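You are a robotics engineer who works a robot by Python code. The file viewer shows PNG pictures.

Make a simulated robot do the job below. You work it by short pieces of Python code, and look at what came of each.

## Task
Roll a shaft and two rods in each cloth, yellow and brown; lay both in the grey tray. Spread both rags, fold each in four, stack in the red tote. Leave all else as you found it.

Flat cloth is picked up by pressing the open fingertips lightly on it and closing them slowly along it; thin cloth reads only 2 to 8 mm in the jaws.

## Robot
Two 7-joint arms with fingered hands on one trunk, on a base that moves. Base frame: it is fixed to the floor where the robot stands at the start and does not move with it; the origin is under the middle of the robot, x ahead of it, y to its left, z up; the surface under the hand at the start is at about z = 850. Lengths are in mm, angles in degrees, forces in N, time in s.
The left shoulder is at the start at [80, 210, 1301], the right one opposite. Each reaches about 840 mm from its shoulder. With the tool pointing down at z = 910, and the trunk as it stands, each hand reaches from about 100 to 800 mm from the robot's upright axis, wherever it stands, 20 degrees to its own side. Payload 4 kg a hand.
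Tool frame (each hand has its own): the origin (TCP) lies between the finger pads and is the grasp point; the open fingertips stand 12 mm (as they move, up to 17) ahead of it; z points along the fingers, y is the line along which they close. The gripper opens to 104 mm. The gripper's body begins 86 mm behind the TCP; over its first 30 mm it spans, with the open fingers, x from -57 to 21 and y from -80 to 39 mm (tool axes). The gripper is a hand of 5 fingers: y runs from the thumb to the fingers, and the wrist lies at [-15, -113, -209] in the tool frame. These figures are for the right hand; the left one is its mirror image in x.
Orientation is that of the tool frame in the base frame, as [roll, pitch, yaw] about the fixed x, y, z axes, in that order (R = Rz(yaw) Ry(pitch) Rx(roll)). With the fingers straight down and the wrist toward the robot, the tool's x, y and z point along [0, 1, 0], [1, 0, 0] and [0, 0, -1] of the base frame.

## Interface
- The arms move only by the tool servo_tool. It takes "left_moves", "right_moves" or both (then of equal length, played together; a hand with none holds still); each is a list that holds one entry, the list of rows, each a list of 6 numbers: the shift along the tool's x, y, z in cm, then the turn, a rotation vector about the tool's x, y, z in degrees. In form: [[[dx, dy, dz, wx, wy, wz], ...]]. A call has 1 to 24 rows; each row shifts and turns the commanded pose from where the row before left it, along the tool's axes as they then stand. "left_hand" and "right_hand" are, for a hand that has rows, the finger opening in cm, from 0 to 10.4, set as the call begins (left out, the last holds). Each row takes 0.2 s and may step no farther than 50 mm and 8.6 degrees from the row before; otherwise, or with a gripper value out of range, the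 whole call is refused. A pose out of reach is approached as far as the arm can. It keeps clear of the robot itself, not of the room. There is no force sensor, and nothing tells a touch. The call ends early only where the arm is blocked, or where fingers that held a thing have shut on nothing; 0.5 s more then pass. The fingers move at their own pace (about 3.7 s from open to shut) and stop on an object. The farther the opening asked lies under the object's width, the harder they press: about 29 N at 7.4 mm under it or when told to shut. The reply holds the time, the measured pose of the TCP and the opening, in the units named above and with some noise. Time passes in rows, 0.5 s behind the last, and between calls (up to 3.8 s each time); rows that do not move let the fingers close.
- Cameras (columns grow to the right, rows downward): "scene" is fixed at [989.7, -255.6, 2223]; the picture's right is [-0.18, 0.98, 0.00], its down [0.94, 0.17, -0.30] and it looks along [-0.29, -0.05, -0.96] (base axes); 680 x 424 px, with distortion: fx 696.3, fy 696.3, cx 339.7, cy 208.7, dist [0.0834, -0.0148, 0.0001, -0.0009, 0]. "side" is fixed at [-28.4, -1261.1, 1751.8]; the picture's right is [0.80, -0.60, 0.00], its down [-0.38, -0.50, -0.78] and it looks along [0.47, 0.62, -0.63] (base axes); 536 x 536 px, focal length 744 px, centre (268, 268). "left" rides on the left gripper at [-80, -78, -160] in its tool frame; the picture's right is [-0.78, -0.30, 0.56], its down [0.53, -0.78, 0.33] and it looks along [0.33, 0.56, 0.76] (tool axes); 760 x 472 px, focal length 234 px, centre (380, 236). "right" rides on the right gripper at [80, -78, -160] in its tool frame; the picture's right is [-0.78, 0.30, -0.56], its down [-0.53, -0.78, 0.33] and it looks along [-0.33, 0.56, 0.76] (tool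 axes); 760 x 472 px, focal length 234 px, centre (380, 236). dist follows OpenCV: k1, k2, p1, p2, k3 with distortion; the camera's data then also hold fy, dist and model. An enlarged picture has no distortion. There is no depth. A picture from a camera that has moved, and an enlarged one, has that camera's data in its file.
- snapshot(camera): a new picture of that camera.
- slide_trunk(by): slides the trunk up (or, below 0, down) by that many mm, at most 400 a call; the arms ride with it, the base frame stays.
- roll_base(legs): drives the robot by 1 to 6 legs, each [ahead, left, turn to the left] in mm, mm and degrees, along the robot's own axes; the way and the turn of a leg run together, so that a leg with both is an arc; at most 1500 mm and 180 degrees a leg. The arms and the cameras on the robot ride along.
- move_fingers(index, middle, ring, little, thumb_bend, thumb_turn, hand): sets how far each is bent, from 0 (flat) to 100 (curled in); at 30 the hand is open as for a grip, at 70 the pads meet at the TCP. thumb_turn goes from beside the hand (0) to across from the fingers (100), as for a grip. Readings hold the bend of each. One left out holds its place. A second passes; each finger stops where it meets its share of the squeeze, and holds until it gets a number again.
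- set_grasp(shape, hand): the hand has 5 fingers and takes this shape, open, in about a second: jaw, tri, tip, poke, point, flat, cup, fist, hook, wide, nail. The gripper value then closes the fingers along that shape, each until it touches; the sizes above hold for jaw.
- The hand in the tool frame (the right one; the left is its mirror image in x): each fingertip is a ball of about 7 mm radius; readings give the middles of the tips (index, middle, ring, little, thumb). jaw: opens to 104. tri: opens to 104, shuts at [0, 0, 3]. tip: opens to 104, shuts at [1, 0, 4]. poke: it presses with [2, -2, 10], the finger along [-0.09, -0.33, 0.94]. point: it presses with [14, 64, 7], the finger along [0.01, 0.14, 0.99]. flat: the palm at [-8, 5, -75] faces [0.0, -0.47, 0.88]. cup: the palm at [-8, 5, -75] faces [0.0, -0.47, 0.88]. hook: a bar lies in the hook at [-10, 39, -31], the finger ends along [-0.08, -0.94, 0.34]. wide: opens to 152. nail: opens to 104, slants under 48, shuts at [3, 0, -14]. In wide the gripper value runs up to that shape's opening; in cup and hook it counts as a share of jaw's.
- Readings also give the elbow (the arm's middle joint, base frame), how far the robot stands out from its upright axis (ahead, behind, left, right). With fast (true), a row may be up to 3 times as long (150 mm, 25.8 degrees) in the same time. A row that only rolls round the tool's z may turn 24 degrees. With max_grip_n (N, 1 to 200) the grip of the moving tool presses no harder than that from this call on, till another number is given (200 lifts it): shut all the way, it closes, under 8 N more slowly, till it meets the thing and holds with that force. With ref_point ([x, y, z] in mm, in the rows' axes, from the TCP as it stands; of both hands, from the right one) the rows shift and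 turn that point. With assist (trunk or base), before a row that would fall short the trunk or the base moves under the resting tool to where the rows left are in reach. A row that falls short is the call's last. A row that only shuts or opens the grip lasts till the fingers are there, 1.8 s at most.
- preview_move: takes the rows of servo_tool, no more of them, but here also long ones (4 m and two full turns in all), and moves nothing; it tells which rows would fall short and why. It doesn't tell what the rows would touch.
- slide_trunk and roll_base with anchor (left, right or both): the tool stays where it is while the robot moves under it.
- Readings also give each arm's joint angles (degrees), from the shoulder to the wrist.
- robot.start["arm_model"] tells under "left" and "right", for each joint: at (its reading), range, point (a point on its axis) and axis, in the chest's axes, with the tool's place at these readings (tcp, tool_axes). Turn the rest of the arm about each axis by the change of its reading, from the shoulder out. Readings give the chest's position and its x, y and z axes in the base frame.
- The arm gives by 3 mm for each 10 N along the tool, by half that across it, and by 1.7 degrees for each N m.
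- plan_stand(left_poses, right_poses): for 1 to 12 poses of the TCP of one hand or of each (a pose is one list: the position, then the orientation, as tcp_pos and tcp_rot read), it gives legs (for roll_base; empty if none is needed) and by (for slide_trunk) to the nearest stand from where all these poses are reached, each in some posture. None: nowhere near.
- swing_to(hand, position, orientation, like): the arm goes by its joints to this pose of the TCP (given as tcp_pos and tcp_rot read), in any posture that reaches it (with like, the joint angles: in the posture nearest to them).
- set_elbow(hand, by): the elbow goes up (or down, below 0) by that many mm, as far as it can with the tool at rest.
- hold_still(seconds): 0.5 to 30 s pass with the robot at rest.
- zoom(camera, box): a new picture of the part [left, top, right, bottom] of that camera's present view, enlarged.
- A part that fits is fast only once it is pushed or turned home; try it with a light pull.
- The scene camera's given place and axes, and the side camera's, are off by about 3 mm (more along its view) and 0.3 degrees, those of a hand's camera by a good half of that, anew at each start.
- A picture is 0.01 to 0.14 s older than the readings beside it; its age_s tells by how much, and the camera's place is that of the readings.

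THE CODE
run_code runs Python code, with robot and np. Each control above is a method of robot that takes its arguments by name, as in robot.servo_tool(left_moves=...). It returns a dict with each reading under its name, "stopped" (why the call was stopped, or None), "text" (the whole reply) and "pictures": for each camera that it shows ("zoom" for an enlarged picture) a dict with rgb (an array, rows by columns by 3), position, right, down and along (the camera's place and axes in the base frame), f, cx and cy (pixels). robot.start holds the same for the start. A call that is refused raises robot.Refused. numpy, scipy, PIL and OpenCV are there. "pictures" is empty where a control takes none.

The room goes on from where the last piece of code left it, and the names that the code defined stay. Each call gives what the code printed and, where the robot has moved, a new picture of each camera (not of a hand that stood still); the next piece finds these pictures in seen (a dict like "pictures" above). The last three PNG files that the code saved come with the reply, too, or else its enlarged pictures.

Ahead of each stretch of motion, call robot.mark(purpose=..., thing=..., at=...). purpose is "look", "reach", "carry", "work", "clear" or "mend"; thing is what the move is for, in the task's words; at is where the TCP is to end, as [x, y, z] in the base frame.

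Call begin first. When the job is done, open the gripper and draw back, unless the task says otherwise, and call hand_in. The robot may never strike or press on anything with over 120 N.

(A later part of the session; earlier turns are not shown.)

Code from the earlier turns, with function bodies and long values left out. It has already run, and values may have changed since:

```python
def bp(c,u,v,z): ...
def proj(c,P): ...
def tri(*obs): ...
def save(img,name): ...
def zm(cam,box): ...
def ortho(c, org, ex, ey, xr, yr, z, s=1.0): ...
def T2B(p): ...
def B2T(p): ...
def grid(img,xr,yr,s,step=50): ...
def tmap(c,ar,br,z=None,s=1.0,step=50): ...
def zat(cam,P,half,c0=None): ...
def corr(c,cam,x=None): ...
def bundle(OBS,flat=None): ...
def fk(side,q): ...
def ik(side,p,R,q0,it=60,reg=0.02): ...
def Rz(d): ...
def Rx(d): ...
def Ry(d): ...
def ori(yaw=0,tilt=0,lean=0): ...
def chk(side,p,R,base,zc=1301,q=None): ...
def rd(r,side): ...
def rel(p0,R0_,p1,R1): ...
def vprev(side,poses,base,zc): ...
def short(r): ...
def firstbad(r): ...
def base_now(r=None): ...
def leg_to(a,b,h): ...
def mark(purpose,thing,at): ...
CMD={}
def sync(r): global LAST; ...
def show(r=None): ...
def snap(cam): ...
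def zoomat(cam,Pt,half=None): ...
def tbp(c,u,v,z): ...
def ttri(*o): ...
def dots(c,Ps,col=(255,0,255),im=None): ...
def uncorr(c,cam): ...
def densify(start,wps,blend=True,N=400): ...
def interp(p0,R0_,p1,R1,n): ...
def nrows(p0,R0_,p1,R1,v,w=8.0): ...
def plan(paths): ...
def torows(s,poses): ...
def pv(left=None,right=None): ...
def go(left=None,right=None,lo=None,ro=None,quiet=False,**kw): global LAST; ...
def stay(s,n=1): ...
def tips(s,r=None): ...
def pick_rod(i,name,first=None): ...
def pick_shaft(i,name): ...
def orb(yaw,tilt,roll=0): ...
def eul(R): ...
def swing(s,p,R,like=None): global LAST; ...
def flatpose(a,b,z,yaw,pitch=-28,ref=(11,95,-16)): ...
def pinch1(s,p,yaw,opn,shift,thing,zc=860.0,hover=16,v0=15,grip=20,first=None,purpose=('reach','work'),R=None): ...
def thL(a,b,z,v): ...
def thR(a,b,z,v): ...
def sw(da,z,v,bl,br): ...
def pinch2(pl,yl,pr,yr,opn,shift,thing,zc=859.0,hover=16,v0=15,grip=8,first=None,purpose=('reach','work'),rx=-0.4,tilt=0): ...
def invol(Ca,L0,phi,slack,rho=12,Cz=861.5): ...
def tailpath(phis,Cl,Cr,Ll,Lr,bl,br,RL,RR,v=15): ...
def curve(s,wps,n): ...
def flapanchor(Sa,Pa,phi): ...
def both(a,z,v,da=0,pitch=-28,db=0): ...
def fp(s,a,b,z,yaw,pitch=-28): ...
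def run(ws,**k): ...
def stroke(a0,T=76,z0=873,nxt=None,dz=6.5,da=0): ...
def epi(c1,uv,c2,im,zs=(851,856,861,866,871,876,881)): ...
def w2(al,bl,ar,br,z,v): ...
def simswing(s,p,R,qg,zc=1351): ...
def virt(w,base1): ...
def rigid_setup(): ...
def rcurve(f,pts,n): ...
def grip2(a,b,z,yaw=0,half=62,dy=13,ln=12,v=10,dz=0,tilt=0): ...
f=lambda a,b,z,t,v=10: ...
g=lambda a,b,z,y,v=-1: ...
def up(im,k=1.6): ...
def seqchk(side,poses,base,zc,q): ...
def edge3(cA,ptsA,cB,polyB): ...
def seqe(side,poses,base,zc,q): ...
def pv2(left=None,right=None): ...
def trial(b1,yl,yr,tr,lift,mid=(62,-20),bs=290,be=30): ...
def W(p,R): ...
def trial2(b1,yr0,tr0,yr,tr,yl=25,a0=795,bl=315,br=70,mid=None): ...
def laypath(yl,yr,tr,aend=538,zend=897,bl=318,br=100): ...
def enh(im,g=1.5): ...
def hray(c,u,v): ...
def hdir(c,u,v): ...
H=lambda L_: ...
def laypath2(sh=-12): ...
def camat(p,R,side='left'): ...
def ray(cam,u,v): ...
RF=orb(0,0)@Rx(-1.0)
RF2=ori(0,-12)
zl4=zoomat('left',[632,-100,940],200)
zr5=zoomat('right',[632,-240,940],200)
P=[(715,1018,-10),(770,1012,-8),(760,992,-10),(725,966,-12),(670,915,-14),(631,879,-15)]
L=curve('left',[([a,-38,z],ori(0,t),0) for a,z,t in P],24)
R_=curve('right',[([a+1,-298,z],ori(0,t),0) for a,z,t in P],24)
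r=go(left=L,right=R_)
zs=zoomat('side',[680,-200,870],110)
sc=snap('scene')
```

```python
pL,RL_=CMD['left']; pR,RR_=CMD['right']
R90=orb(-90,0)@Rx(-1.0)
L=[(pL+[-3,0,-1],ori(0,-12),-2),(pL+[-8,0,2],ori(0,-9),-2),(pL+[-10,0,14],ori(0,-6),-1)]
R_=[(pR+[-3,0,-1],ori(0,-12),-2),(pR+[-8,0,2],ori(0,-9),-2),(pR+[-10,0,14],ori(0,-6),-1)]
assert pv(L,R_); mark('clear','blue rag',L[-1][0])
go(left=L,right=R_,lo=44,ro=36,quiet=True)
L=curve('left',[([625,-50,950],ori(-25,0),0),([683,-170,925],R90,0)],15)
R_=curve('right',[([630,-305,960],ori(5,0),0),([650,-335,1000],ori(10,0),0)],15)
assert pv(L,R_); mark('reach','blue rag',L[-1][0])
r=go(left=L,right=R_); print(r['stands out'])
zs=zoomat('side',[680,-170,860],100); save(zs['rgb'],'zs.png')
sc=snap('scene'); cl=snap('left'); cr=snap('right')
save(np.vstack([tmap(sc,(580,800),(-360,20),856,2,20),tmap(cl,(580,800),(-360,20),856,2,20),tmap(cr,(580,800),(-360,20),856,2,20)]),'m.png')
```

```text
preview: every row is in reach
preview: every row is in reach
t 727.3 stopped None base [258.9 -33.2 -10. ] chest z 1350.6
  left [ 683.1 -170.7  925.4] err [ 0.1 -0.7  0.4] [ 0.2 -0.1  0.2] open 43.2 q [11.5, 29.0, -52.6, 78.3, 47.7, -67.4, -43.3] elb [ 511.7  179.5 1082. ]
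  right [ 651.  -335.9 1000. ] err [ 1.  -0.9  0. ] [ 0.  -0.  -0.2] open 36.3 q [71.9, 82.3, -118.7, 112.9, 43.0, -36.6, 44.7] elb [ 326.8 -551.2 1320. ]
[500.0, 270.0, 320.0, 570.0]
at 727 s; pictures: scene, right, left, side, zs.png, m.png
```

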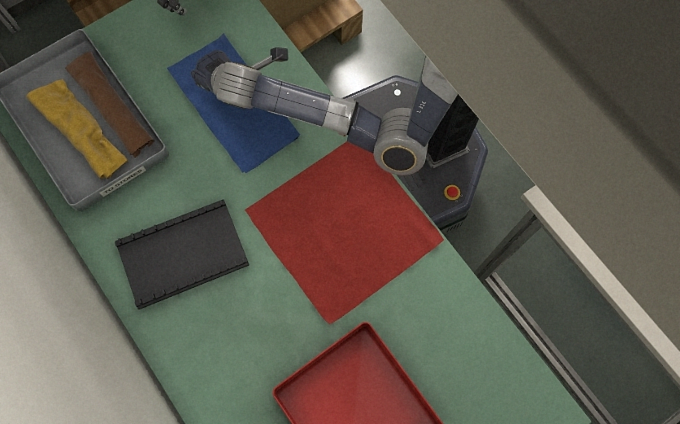

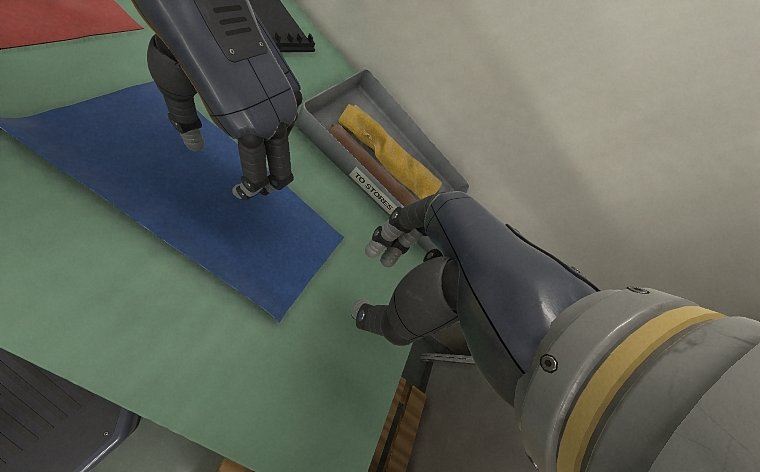

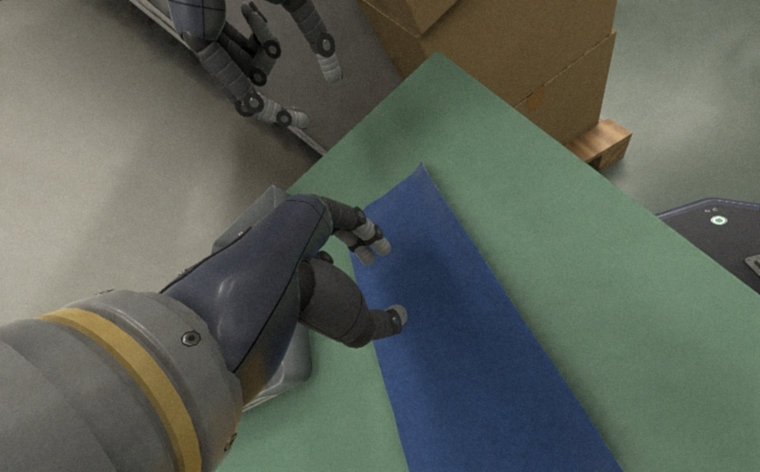

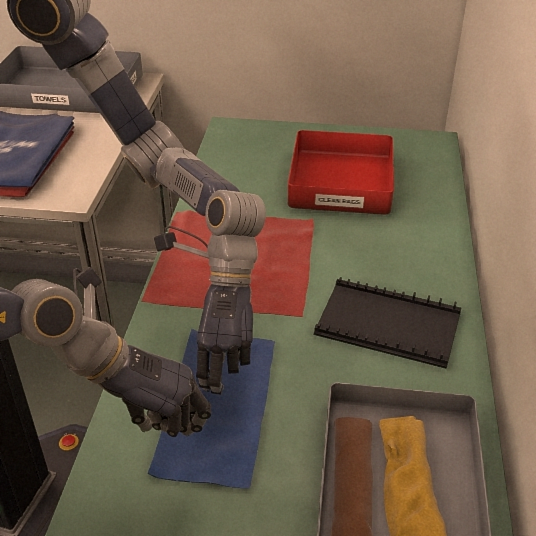

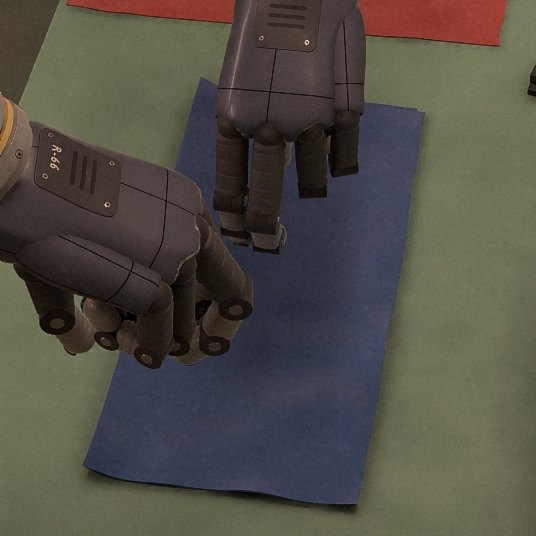

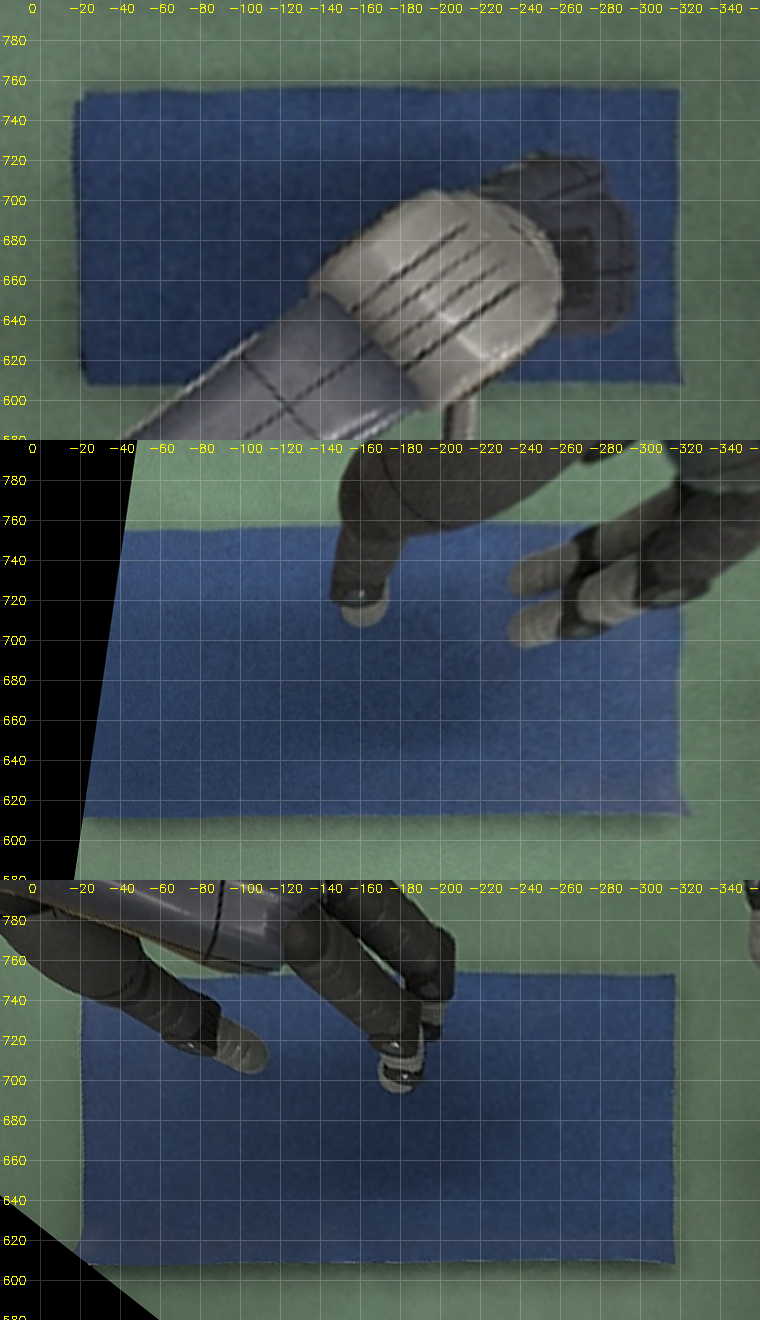

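```python
pc=np.array([682.5,-168.3,860.2])
mark('reach','blue rag',pc)
Lw=[(pc+[0,0,18],R90,-3),(pc+[0,0,6],R90,-2),(pc,R90,-2)]
assert pv(Lw); go(left=Lw); print(tips('left')[[0,1,4]])
mark('work','blue rag',pc)
go(left=[(pc+[0,0,.8],R90,-8),(pc+[0,0,.8],R90,-2)],lo=0,max_grip_n=14)
print(tips('left')[[0,1,4]])
zl4=zoomat('left',pc+[-20,0,0],130); zr5=zoomat('right',pc,130); zs=zoomat('side',[680,-170,860],100)
save(enh(zl4['rgb'],1.4),'zl4.png'); save(enh(zr5['rgb'],1.7),'zr5.png'); save(enh(zs['rgb'],1.4),'zs.png')
```

```text
preview: every row is in reach
t 728.9 stopped None base [258.9 -33.2 -10. ] chest z 1350.8
  left [ 682.7 -169.8  863.3] err [ 0.2 -1.5  3.1] [ 0.2 -0.2  0.3] open 43.8 q [9.8, 26.3, -52.4, 68.5, 48.9, -58.6, -50.9] elb [ 498.9  175.5 1076. ]
  right [ 650.2 -335.9 1000.2] err [ 0.2 -0.9  0.2] [ 0.  -0.  -0.2] open 36.3 q [71.9, 82.3, -118.7, 112.9, 43.0, -36.6, 44.7] elb [ 326.8 -551.2 1320. ]
[[ 674.4 -199.3  859.7]
 [ 691.7 -198.7  859.5]
 [ 682.9 -139.5  859.9]]
t 732.8 stopped None base [258.9 -33.2 -10. ] chest z 1350.6
  left [ 683.1 -170.   863.5] err [ 0.6 -1.7  2.5] [ 0.2 -0.2  0.3] open 0.0 q [9.8, 26.3, -52.3, 68.5, 49.0, -58.7, -51.0] elb [ 498.9  175.5 1076. ]
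  right [ 650.5 -336.  1000. ] err [ 0.5 -1.   0. ] [ 0.  -0.  -0.2] open 36.3 q [71.8, 82.3, -118.7, 112.8, 43.1, -36.5, 44.7] elb [ 327.5 -550.5 1320. ]
[[ 675.2 -168.6  860.8]
 [ 693.9 -169.3  860.1]
 [ 685.  -156.8  859.8]]
at 733 s; pictures: scene, left, side, zl4.png, zr5.png, zs.png
```

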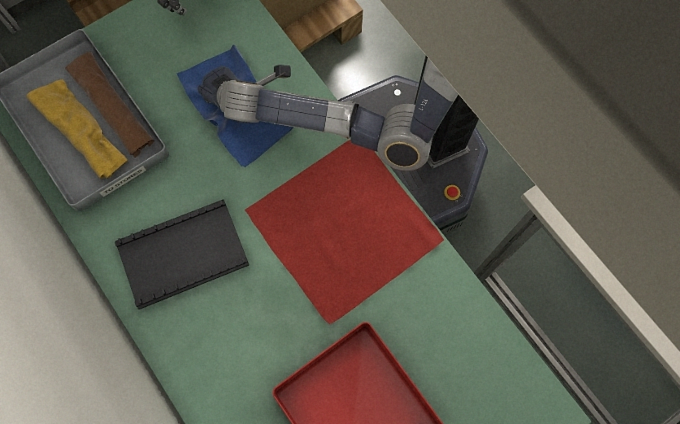

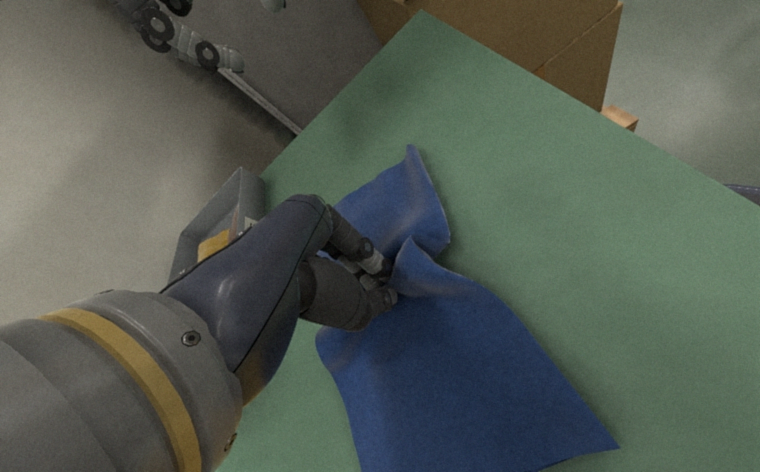

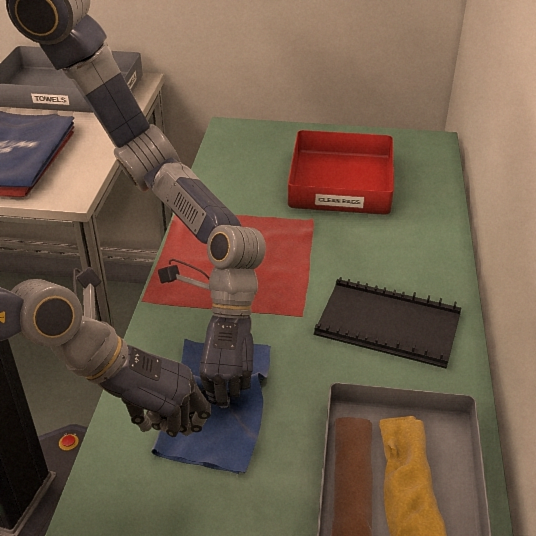

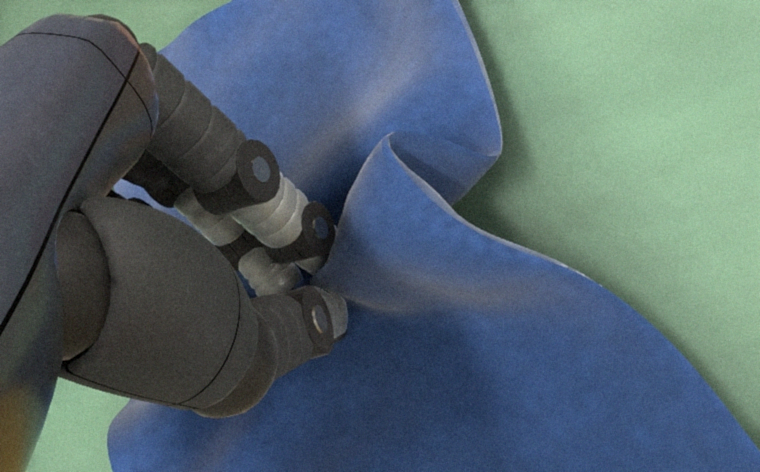

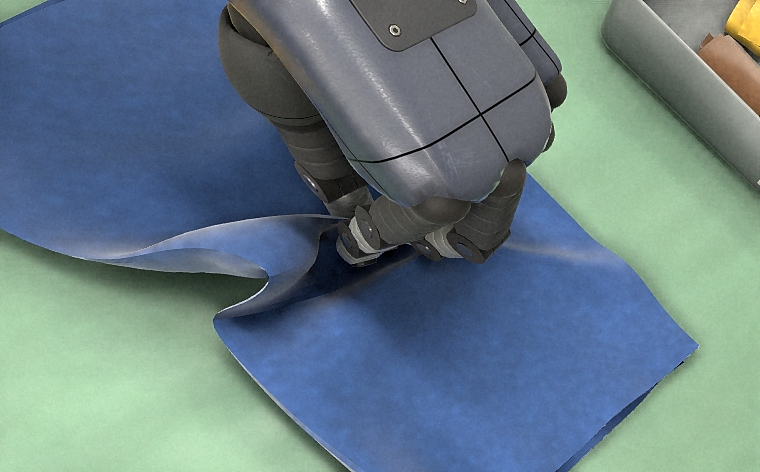

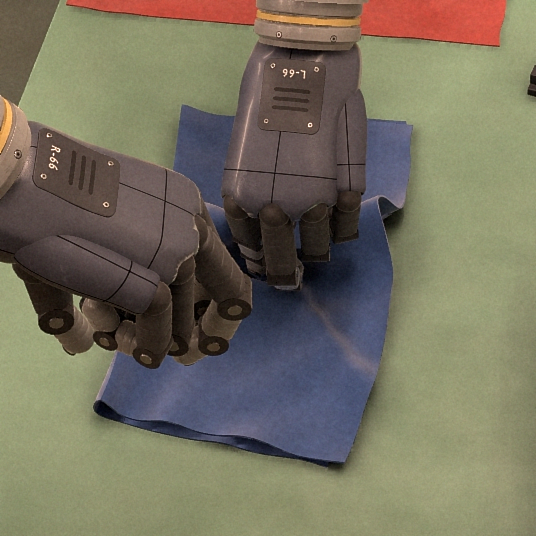

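```python
L=curve('left',[([682.5,-168,940],R90,0),([682.5,-160,1015],ori(-88,-5),0)],12)
assert pv(L); mark('work','blue rag',L[-1][0])
r=go(left=L)
zl4=zoomat('left',[682,-160,950],150); zr5=zoomat('right',[682,-160,940],160); zs=zoomat('side',[680,-160,940],100)
save(enh(zl4['rgb'],1.4),'zl4.png'); save(enh(zr5['rgb'],1.7),'zr5.png'); save(enh(zs['rgb'],1.4),'zs.png')
```

```text
preview: every row is in reach
t 735.6 stopped None base [258.9 -33.2 -10. ] chest z 1351.4
  left [ 682.5 -160.5 1014.9] err [ 0.  -0.5 -0.1] [ 0.2  0.2 -0.2] open 0.0 q [14.4, 31.8, -49.2, 91.2, 50.4, -77.4, -36.2] elb [ 522.4  187.2 1090. ]
  right [ 650.9 -336.1  999.9] err [ 0.9 -1.1 -0.1] [ 0.  -0.  -0.2] open 36.3 q [71.9, 82.2, -118.8, 112.8, 42.9, -36.5, 44.7] elb [ 326.8 -551.2 1320. ]
at 736 s; pictures: scene, left, side, zl4.png, zr5.png, zs.png
```

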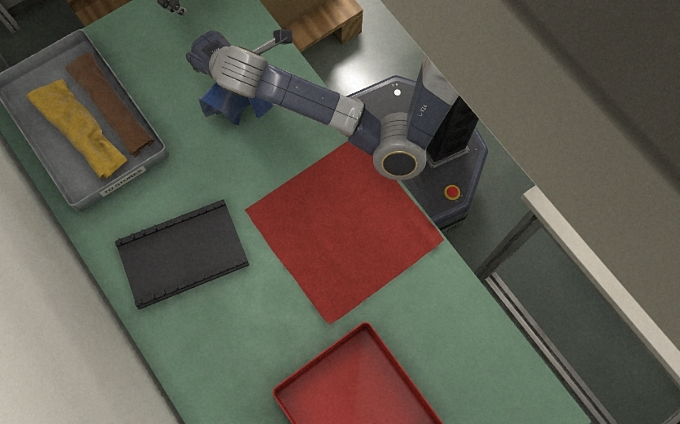

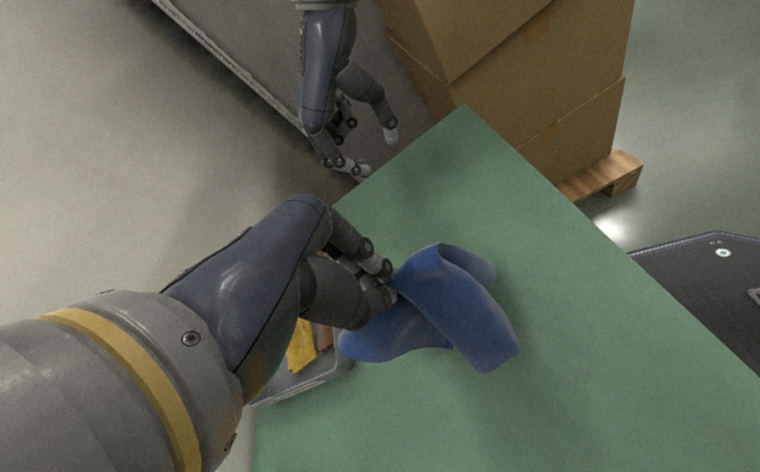

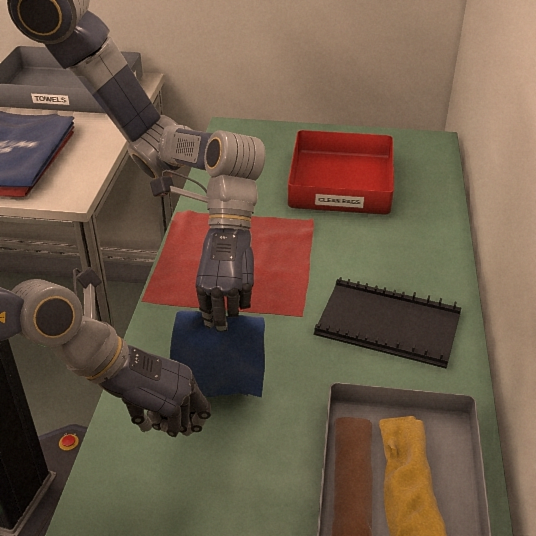

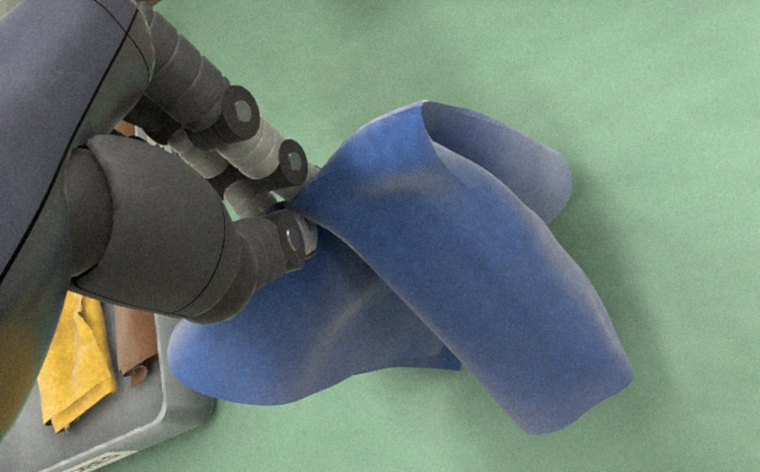

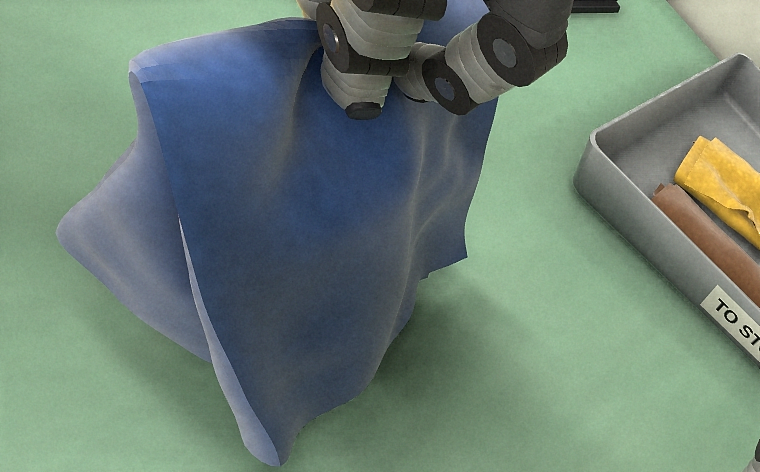

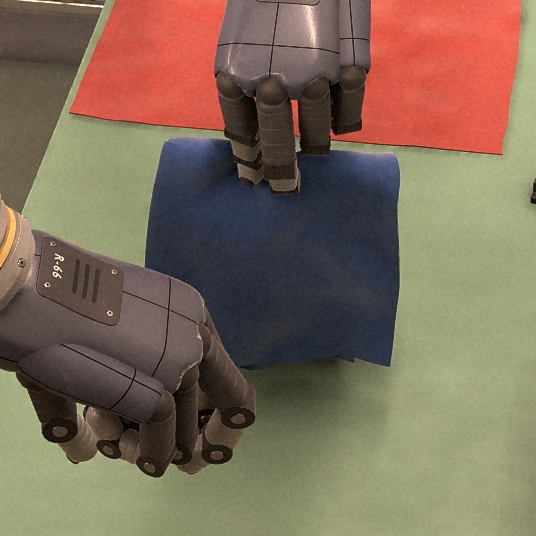

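```python
b2=(330,45,8)
tg=virt((W([660,502,1070],ori(0,0)),W([650,10,1000],ori(5,0))),b2); print(tg[0][0].round(),tg[1][0].round())
L=curve('left',[([690,0,1075],ori(-60,-3),0),tg[0]],20)
R_=curve('right',[([610,-270,1000],ori(0,0),0),tg[1]],20)
lay=[virt((W(p,ori(0,t)),W([650,10,1000],ori(5,0))),b2) for p,t in [([700,502,1005],0),([800,502,965],5),([870,502,930],10),([890,502,882],8)]]
pv2(L+[w[0] for w in lay],R_+[w[1] for w in lay]); print(leg_to(*b2))
```

```text
[ 714.  299. 1070.] [ 552. -165. 1000.]
preview: every row is in reach
[70.05421514835113, 79.8026926754674, 18.0]
at 738 s; pictures: scene, side
```

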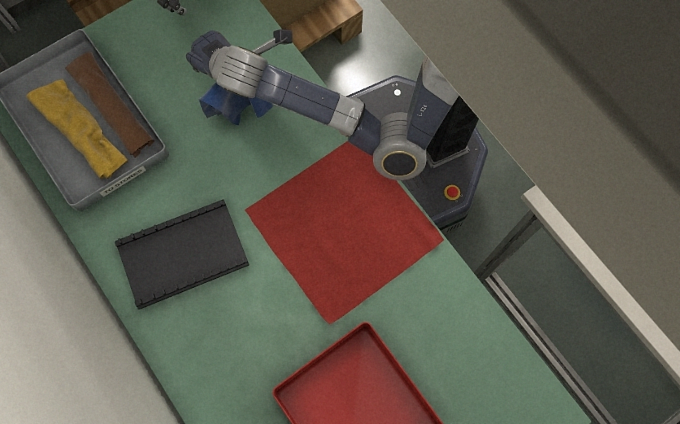

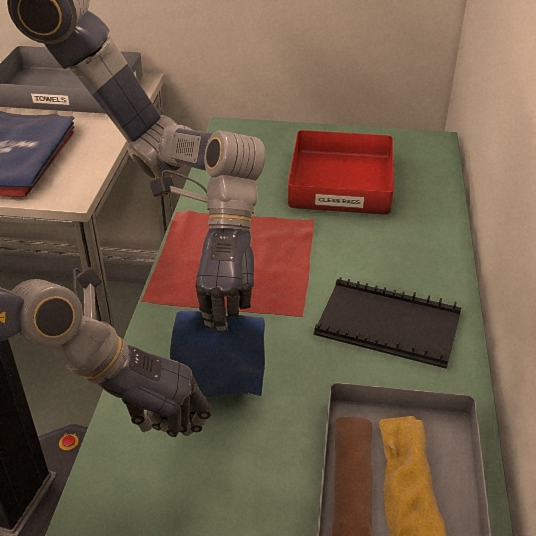

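```python
mark('carry','blue rag',[660,502,1070])
r=go(left=L,right=R_,quiet=True)
r=robot.roll_base(legs=[leg_to(*b2)]); sync(r); show(); print(r['stands out'])
zl4=zoomat('left',[740,502,960],230); zs=zoomat('side',[740,500,960],100); zc=zoomat('scene',[760,500,950],100)
save(enh(zl4['rgb'],1.3),'zl4.png'); save(enh(zs['rgb'],1.3),'zs.png'); save(enh(zc['rgb'],1.3),'zc.png')
```

```text
t 745.0 stopped None base [335.5  44.3   7.9] chest z 1350.8
  left [ 661.8  500.9 1069.7] err [0. 0. 0.] [0. 0. 0.] open 0.0 q [68.0, 22.5, -22.5, 111.2, 38.3, -103.0, -34.3] elb [ 400.4  361.4 1067. ]
  right [651.7   8.9 999.6] err [0. 0. 0.] [0. 0. 0.] open 36.3 q [51.3, 41.5, -124.0, 130.0, -3.7, -99.6, 83.9] elb [ 579.1 -305.8 1134. ]
[430.0, 270.0, 490.0, 450.0]
at 746 s; pictures: scene, right, left, side, zl4.png, zs.png, zc.png
```

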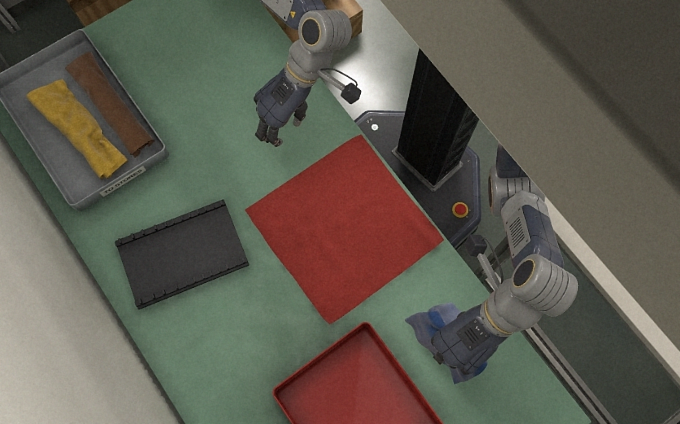

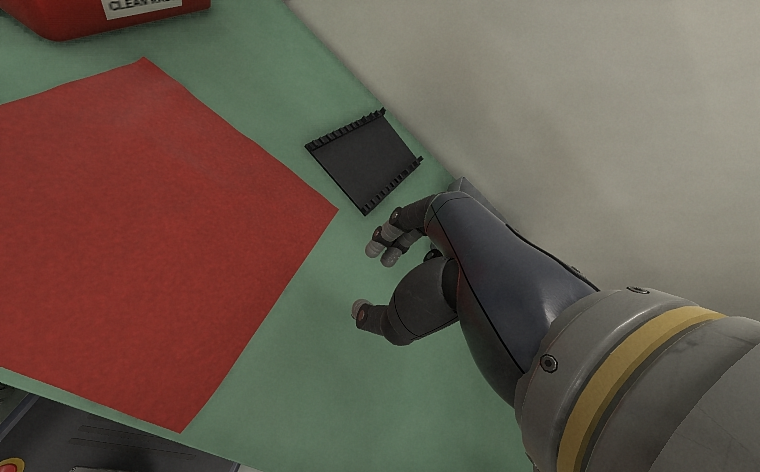

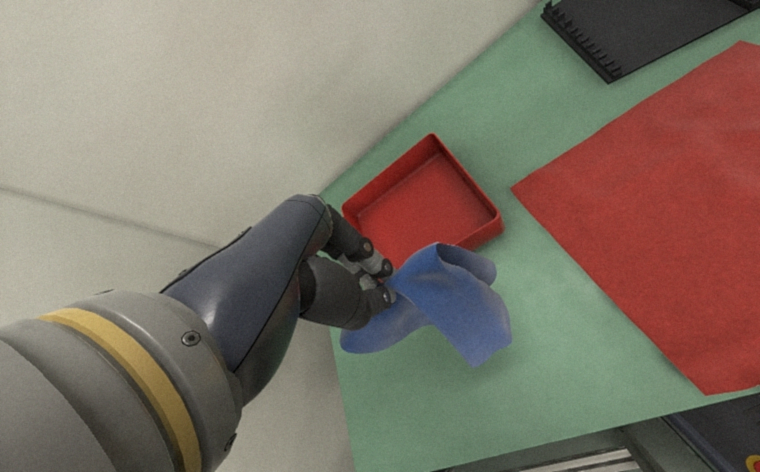

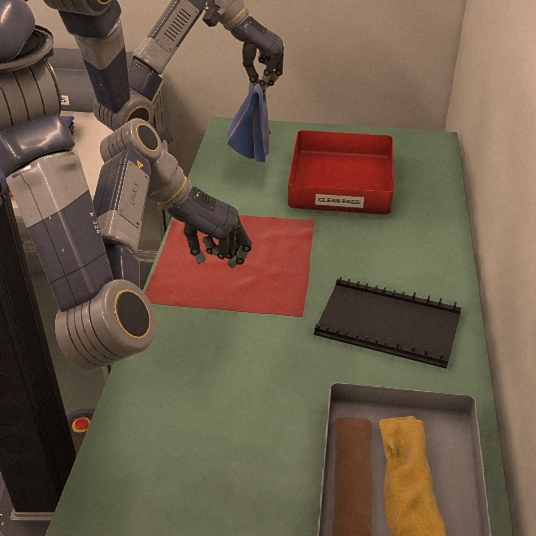

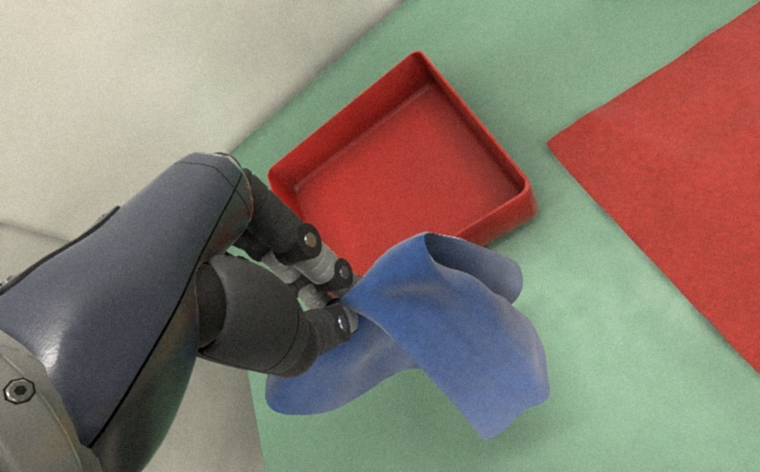

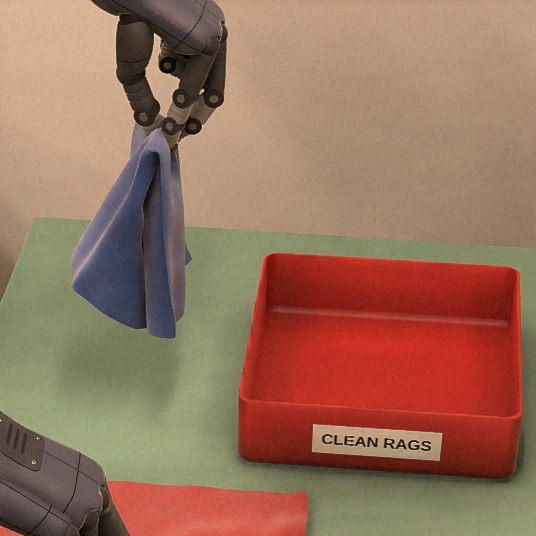

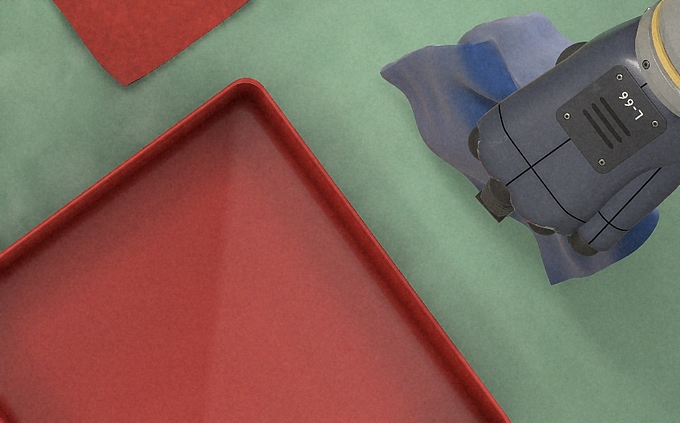

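```python
cl=snap('left'); sd=snap('side')
T={}
for n,(a,b) in dict(nr=((529,185),(240,402)),fr=((417,52),(522,417)),fl=((269,176),(519,268))).items():
    T[n]=ttri((zl4,*a),(zs,*b)); print(n,T[n])
print('floor fr',tbp(zl4,433,82,853),'floor fl',tbp(zl4,296,190,853))
P=[(672,1025,0),(715,1003,0),(770,985,3),(815,962,6)]
L=curve('left',[([a,503,z],ori(0,t),0) for a,z,t in P],14)
assert pv(L); mark('carry','blue rag',[890,503,882])
go(left=L)
zl4=zoomat('left',[770,502,930],170); zs=zoomat('side',[790,500,920],75); zc=zoomat('scene',[760,500,920],80)
save(enh(zl4['rgb'],1.3),'zl4.png'); save(enh(zs['rgb'],1.3),'zs.png'); save(enh(zc['rgb'],1.3),'zc.png')
```

```text
nr (array([732.9, 382.4, 907.7]), array([2., 2.]))
fr (array([948.1, 387.7, 907. ]), array([1.1, 1.1]))
fl (array([945.2, 626.1, 903.5]), array([2.5, 2.5]))
floor fr [946.1 388.8 853. ] floor fl [939.3 618.5 853. ]
preview: every row is in reach
t 753.0 stopped None base [335.5  44.3   7.9] chest z 1350.8
  left [814.8 502.2 963.2] err [-0.2 -0.8  1.2] [ 0.3 -0.1  0.3] open 0.0 q [47.0, 33.3, -28.5, 75.0, 29.0, -76.2, -26.1] elb [ 463.   393.1 1091. ]
  right [651.3   7.8 999.7] err [-0.4 -1.1  0.1] [0. 0. 0.] open 36.3 q [51.3, 41.5, -124.1, 130.1, -3.8, -99.6, 84.0] elb [ 579.1 -305.8 1134. ]
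at 754 s; pictures: scene, left, side, zl4.png, zs.png, zc.png
```

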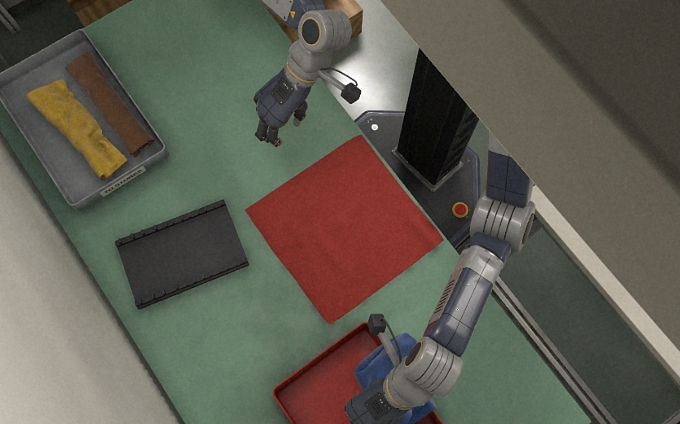

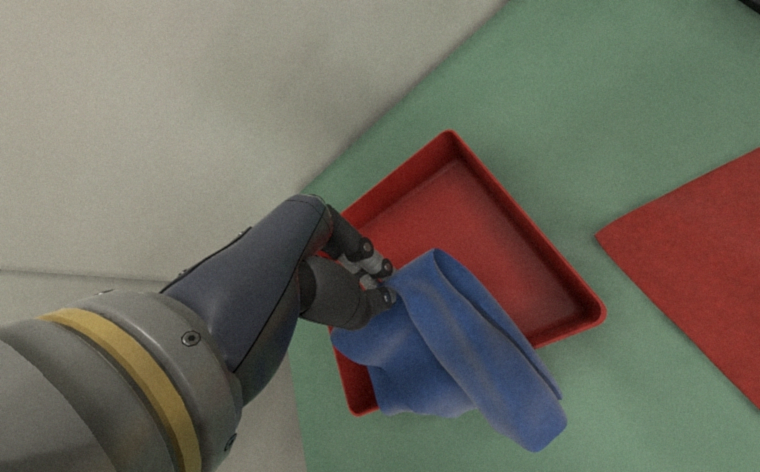

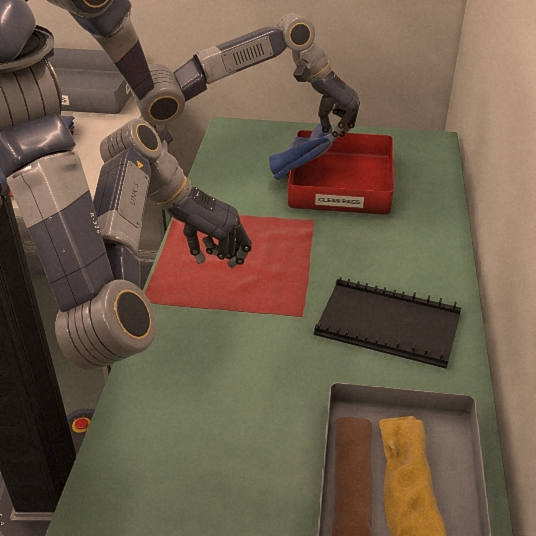

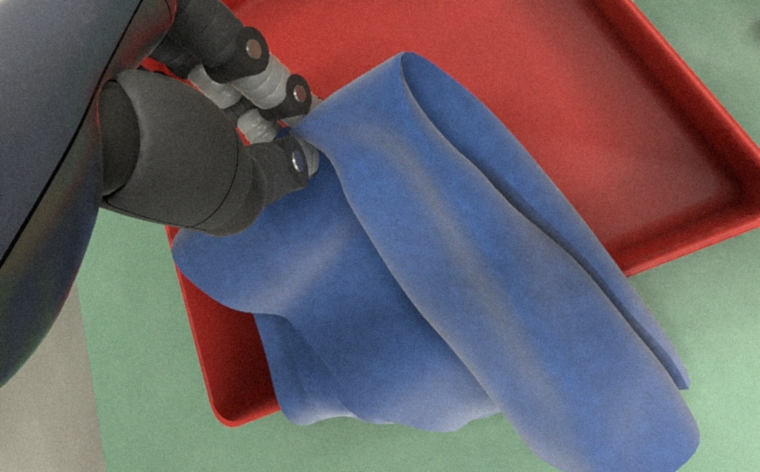

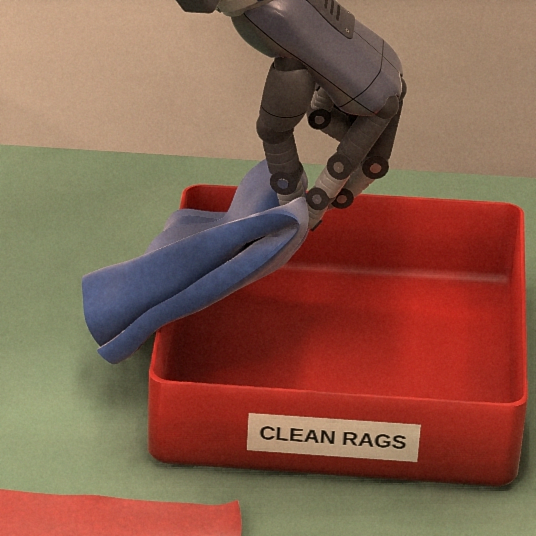

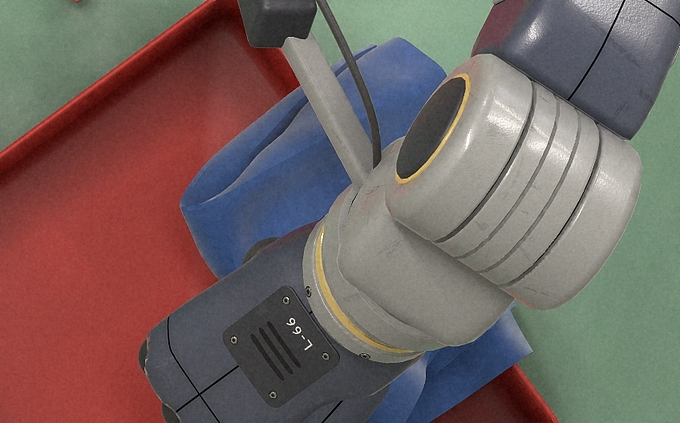

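```python
P=[(860,948,5),(900,940,2),(898,912,-3),(888,884,-6)]
L=curve('left',[([a,503,z],ori(0,t),0) for a,z,t in P],16)
assert pv(L); print([(round(w[0][0]),round(w[0][2])) for w in L])
go(left=L)
zl4=zoomat('left',[820,502,880],170); zs=zoomat('side',[830,500,890],70); zc=zoomat('scene',[800,490,890],80)
save(enh(zl4['rgb'],1.3),'zl4.png'); save(enh(zs['rgb'],1.3),'zs.png'); save(enh(zc['rgb'],1.3),'zc.png')
```

```text
preview: every row is in reach
[(820, 961), (826, 959), (834, 956), (842, 954), (852, 951), (862, 948), (873, 945), (884, 943), (894, 938), (899, 929), (898, 920), (897, 910), (894, 902), (892, 895), (890, 889), (888, 884)]
t 761.0 stopped None base [335.5  44.3   7.9] chest z 1351.2
  left [888.2 502.1 885.3] err [ 0.2 -0.9  1.3] [ 0.   0.2 -0. ] open 0.0 q [39.9, 34.4, -26.4, 52.6, 39.3, -47.3, -37.6] elb [ 481.3  385.8 1094. ]
  right [651.3   7.7 999.7] err [-0.4 -1.1  0.1] [0. 0. 0.] open 36.3 q [51.4, 41.6, -124.2, 130.0, -3.8, -99.6, 84.0] elb [ 579.1 -305.8 1134. ]
at 761 s; pictures: scene, left, side, zl4.png, zs.png, zc.png
```

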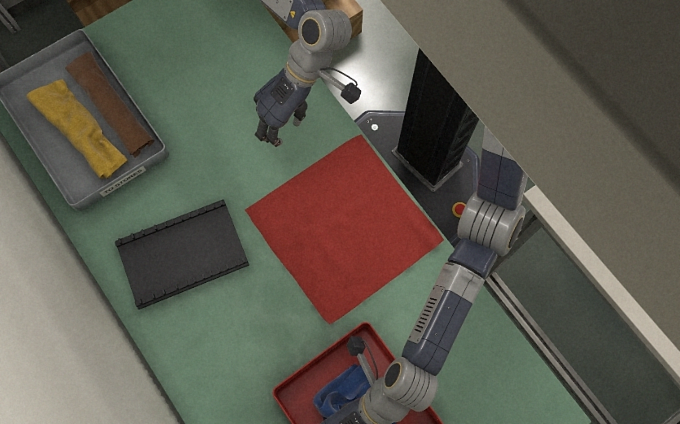

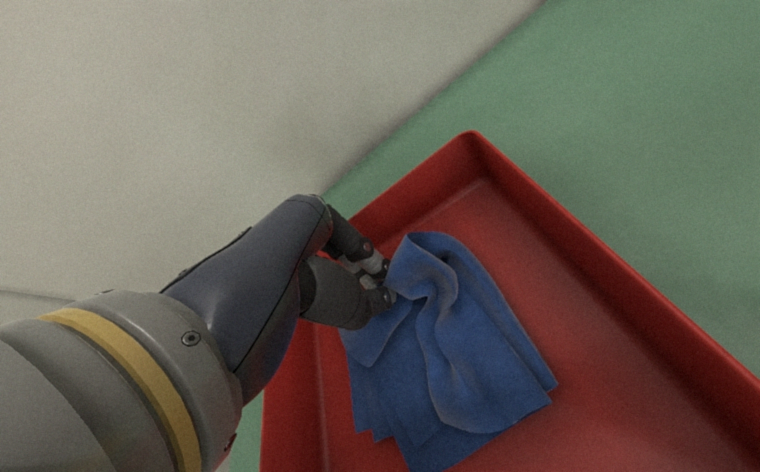

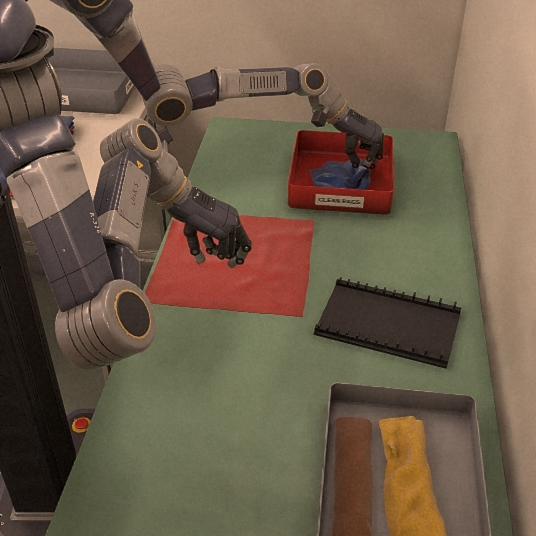

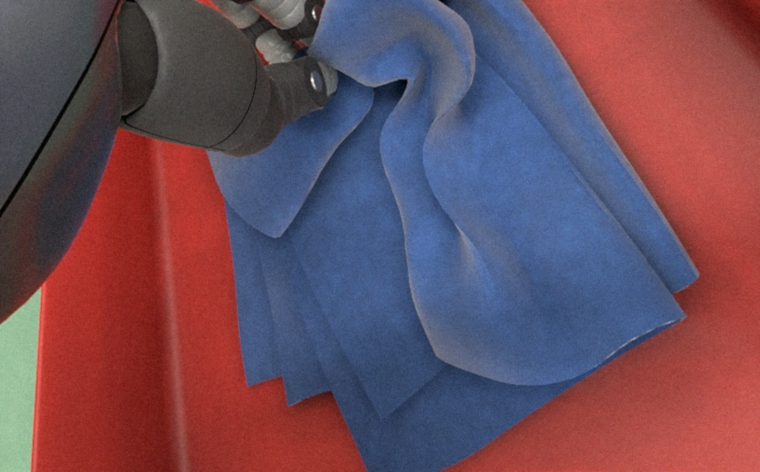

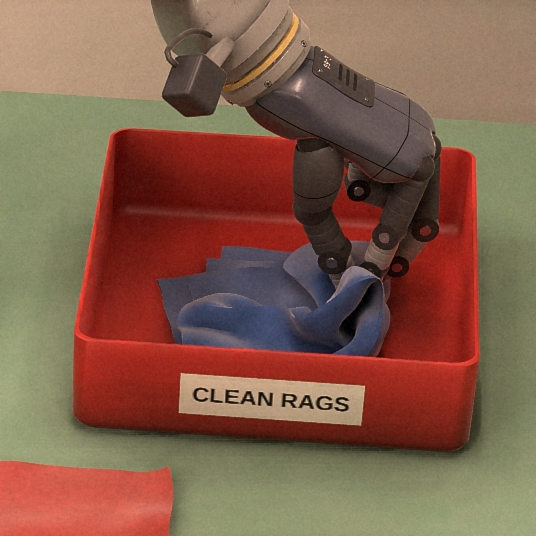

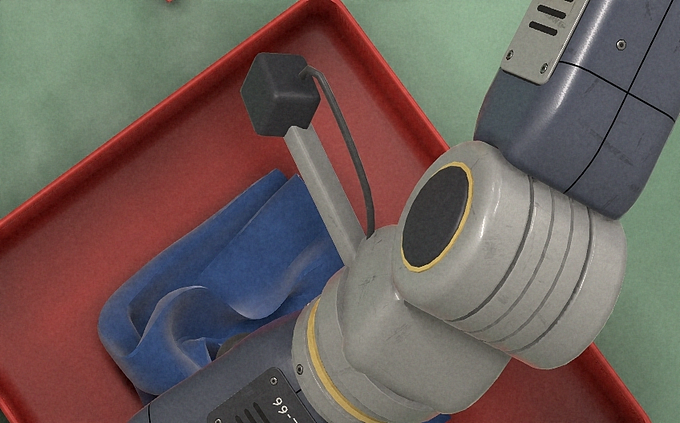

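```python
print('white table leg',tbp(corr(robot.start['pictures']['right'],'right'),141,246,0).round())
def pair(a,bc,z,tilt,lean=20,sp=120,yaw=0,ll=None):
    ll=lean if ll is None else ll
    return (W([a,bc+sp/2,z],orb(-yaw,tilt,-ll)),W([a,bc-sp/2,z],orb(yaw,tilt,lean)))
b3=(335,50,22)
pre=[(W([850,503,1070],ori(0,0)),W(*CMD['right'])),(W([650,250,1070],orb(0,0,-10)),W([650,-130,1000],orb(0,0,20)))]
for lean,yaw in [(20,0),(15,5),(25,0)]:
    ws=pre+[pair(650,-70,930,-2,lean,120,yaw),pair(650,-70,862,-2,lean,120,yaw),pair(650,-70,1060,-15,lean,120,yaw)]
    ws+=[virt(pair(*x,lean,120,yaw),b3) for x in [(700,300,1075,-25),(900,503,1075,-28),(905,503,1000,-25),(840,503,945,-18),(778,503,895,-10)]]
    print(lean,yaw); pv2([w[0] for w in ws],[w[1] for w in ws])
```

```text
white table leg [262. 385.   0.]
20 0
preview: right hand would fall short: row 3, 4, 5, 6, 7, 8, 9, 10 (row 3: joint 1, 3 at its end (1 is at the shoulder); short by 57.0 mm and 1.0 degrees; another posture of the arm reaches the last pose; with assist the robot looks for a place from which the rows are in reach)
15 5
preview: right hand would fall short: row 3, 4, 5, 6 (row 3: joint 1, 3 at its end (1 is at the shoulder); short by 56.0 mm and 6.0 degrees; another posture of the arm reaches the last pose; with assist the robot looks for a place from which the rows are in reach)
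25 0
preview: right hand would fall short: row 3, 4, 5, 6 (row 3: joint 1, 3 at its end (1 is at the shoulder); short by 59.0 mm and 5.0 degrees; another posture of the arm reaches the last pose; with assist the robot looks for a place from which the rows are in reach)
at 761 s; pictures: scene, side
```

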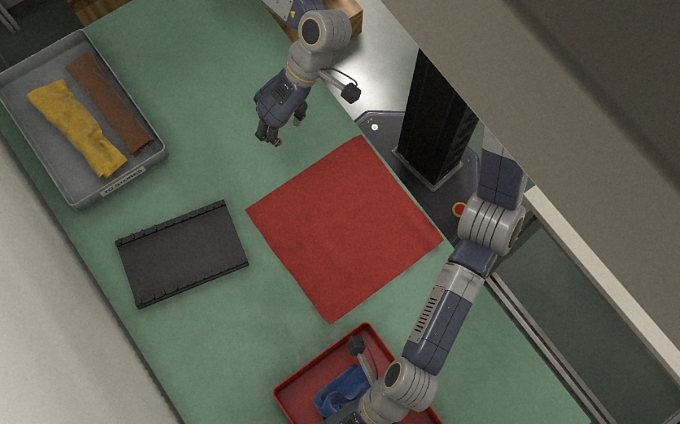

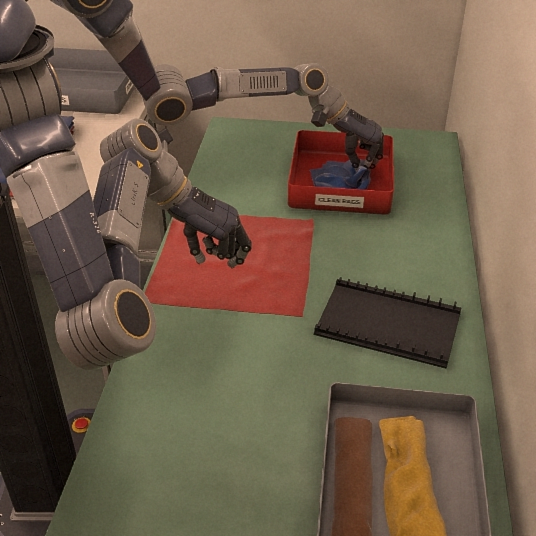

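```python
b4=(255,-10,0)
for lean,yaw,sp in [(20,0,120),(15,0,120),(15,5,120),(10,10,120),(12,5,120)]:
    ws=[pre[0],(W([680,250,1070],orb(0,0,-10)),W([700,-80,1000],orb(0,0,20)))]
    ws+=[virt(pair(*x,lean,sp,yaw),b4) for x in [(650,-70,930,-2),(650,-70,862,-2),(650,-70,1060,-15)]]
    ws+=[virt(pair(*x,lean,sp,yaw),b3) for x in [(750,350,1075,-25),(900,503,1075,-28),(905,503,1000,-25),(840,503,945,-18),(778,503,895,-10)]]
    print(lean,yaw); pv2([w[0] for w in ws],[w[1] for w in ws])
```

```text
20 0
preview: every row is in reach
15 0
preview: every row is in reach
15 5
preview: every row is in reach
10 10
preview: every row is in reach
12 5
preview: every row is in reach
at 761 s; pictures: scene, side
```

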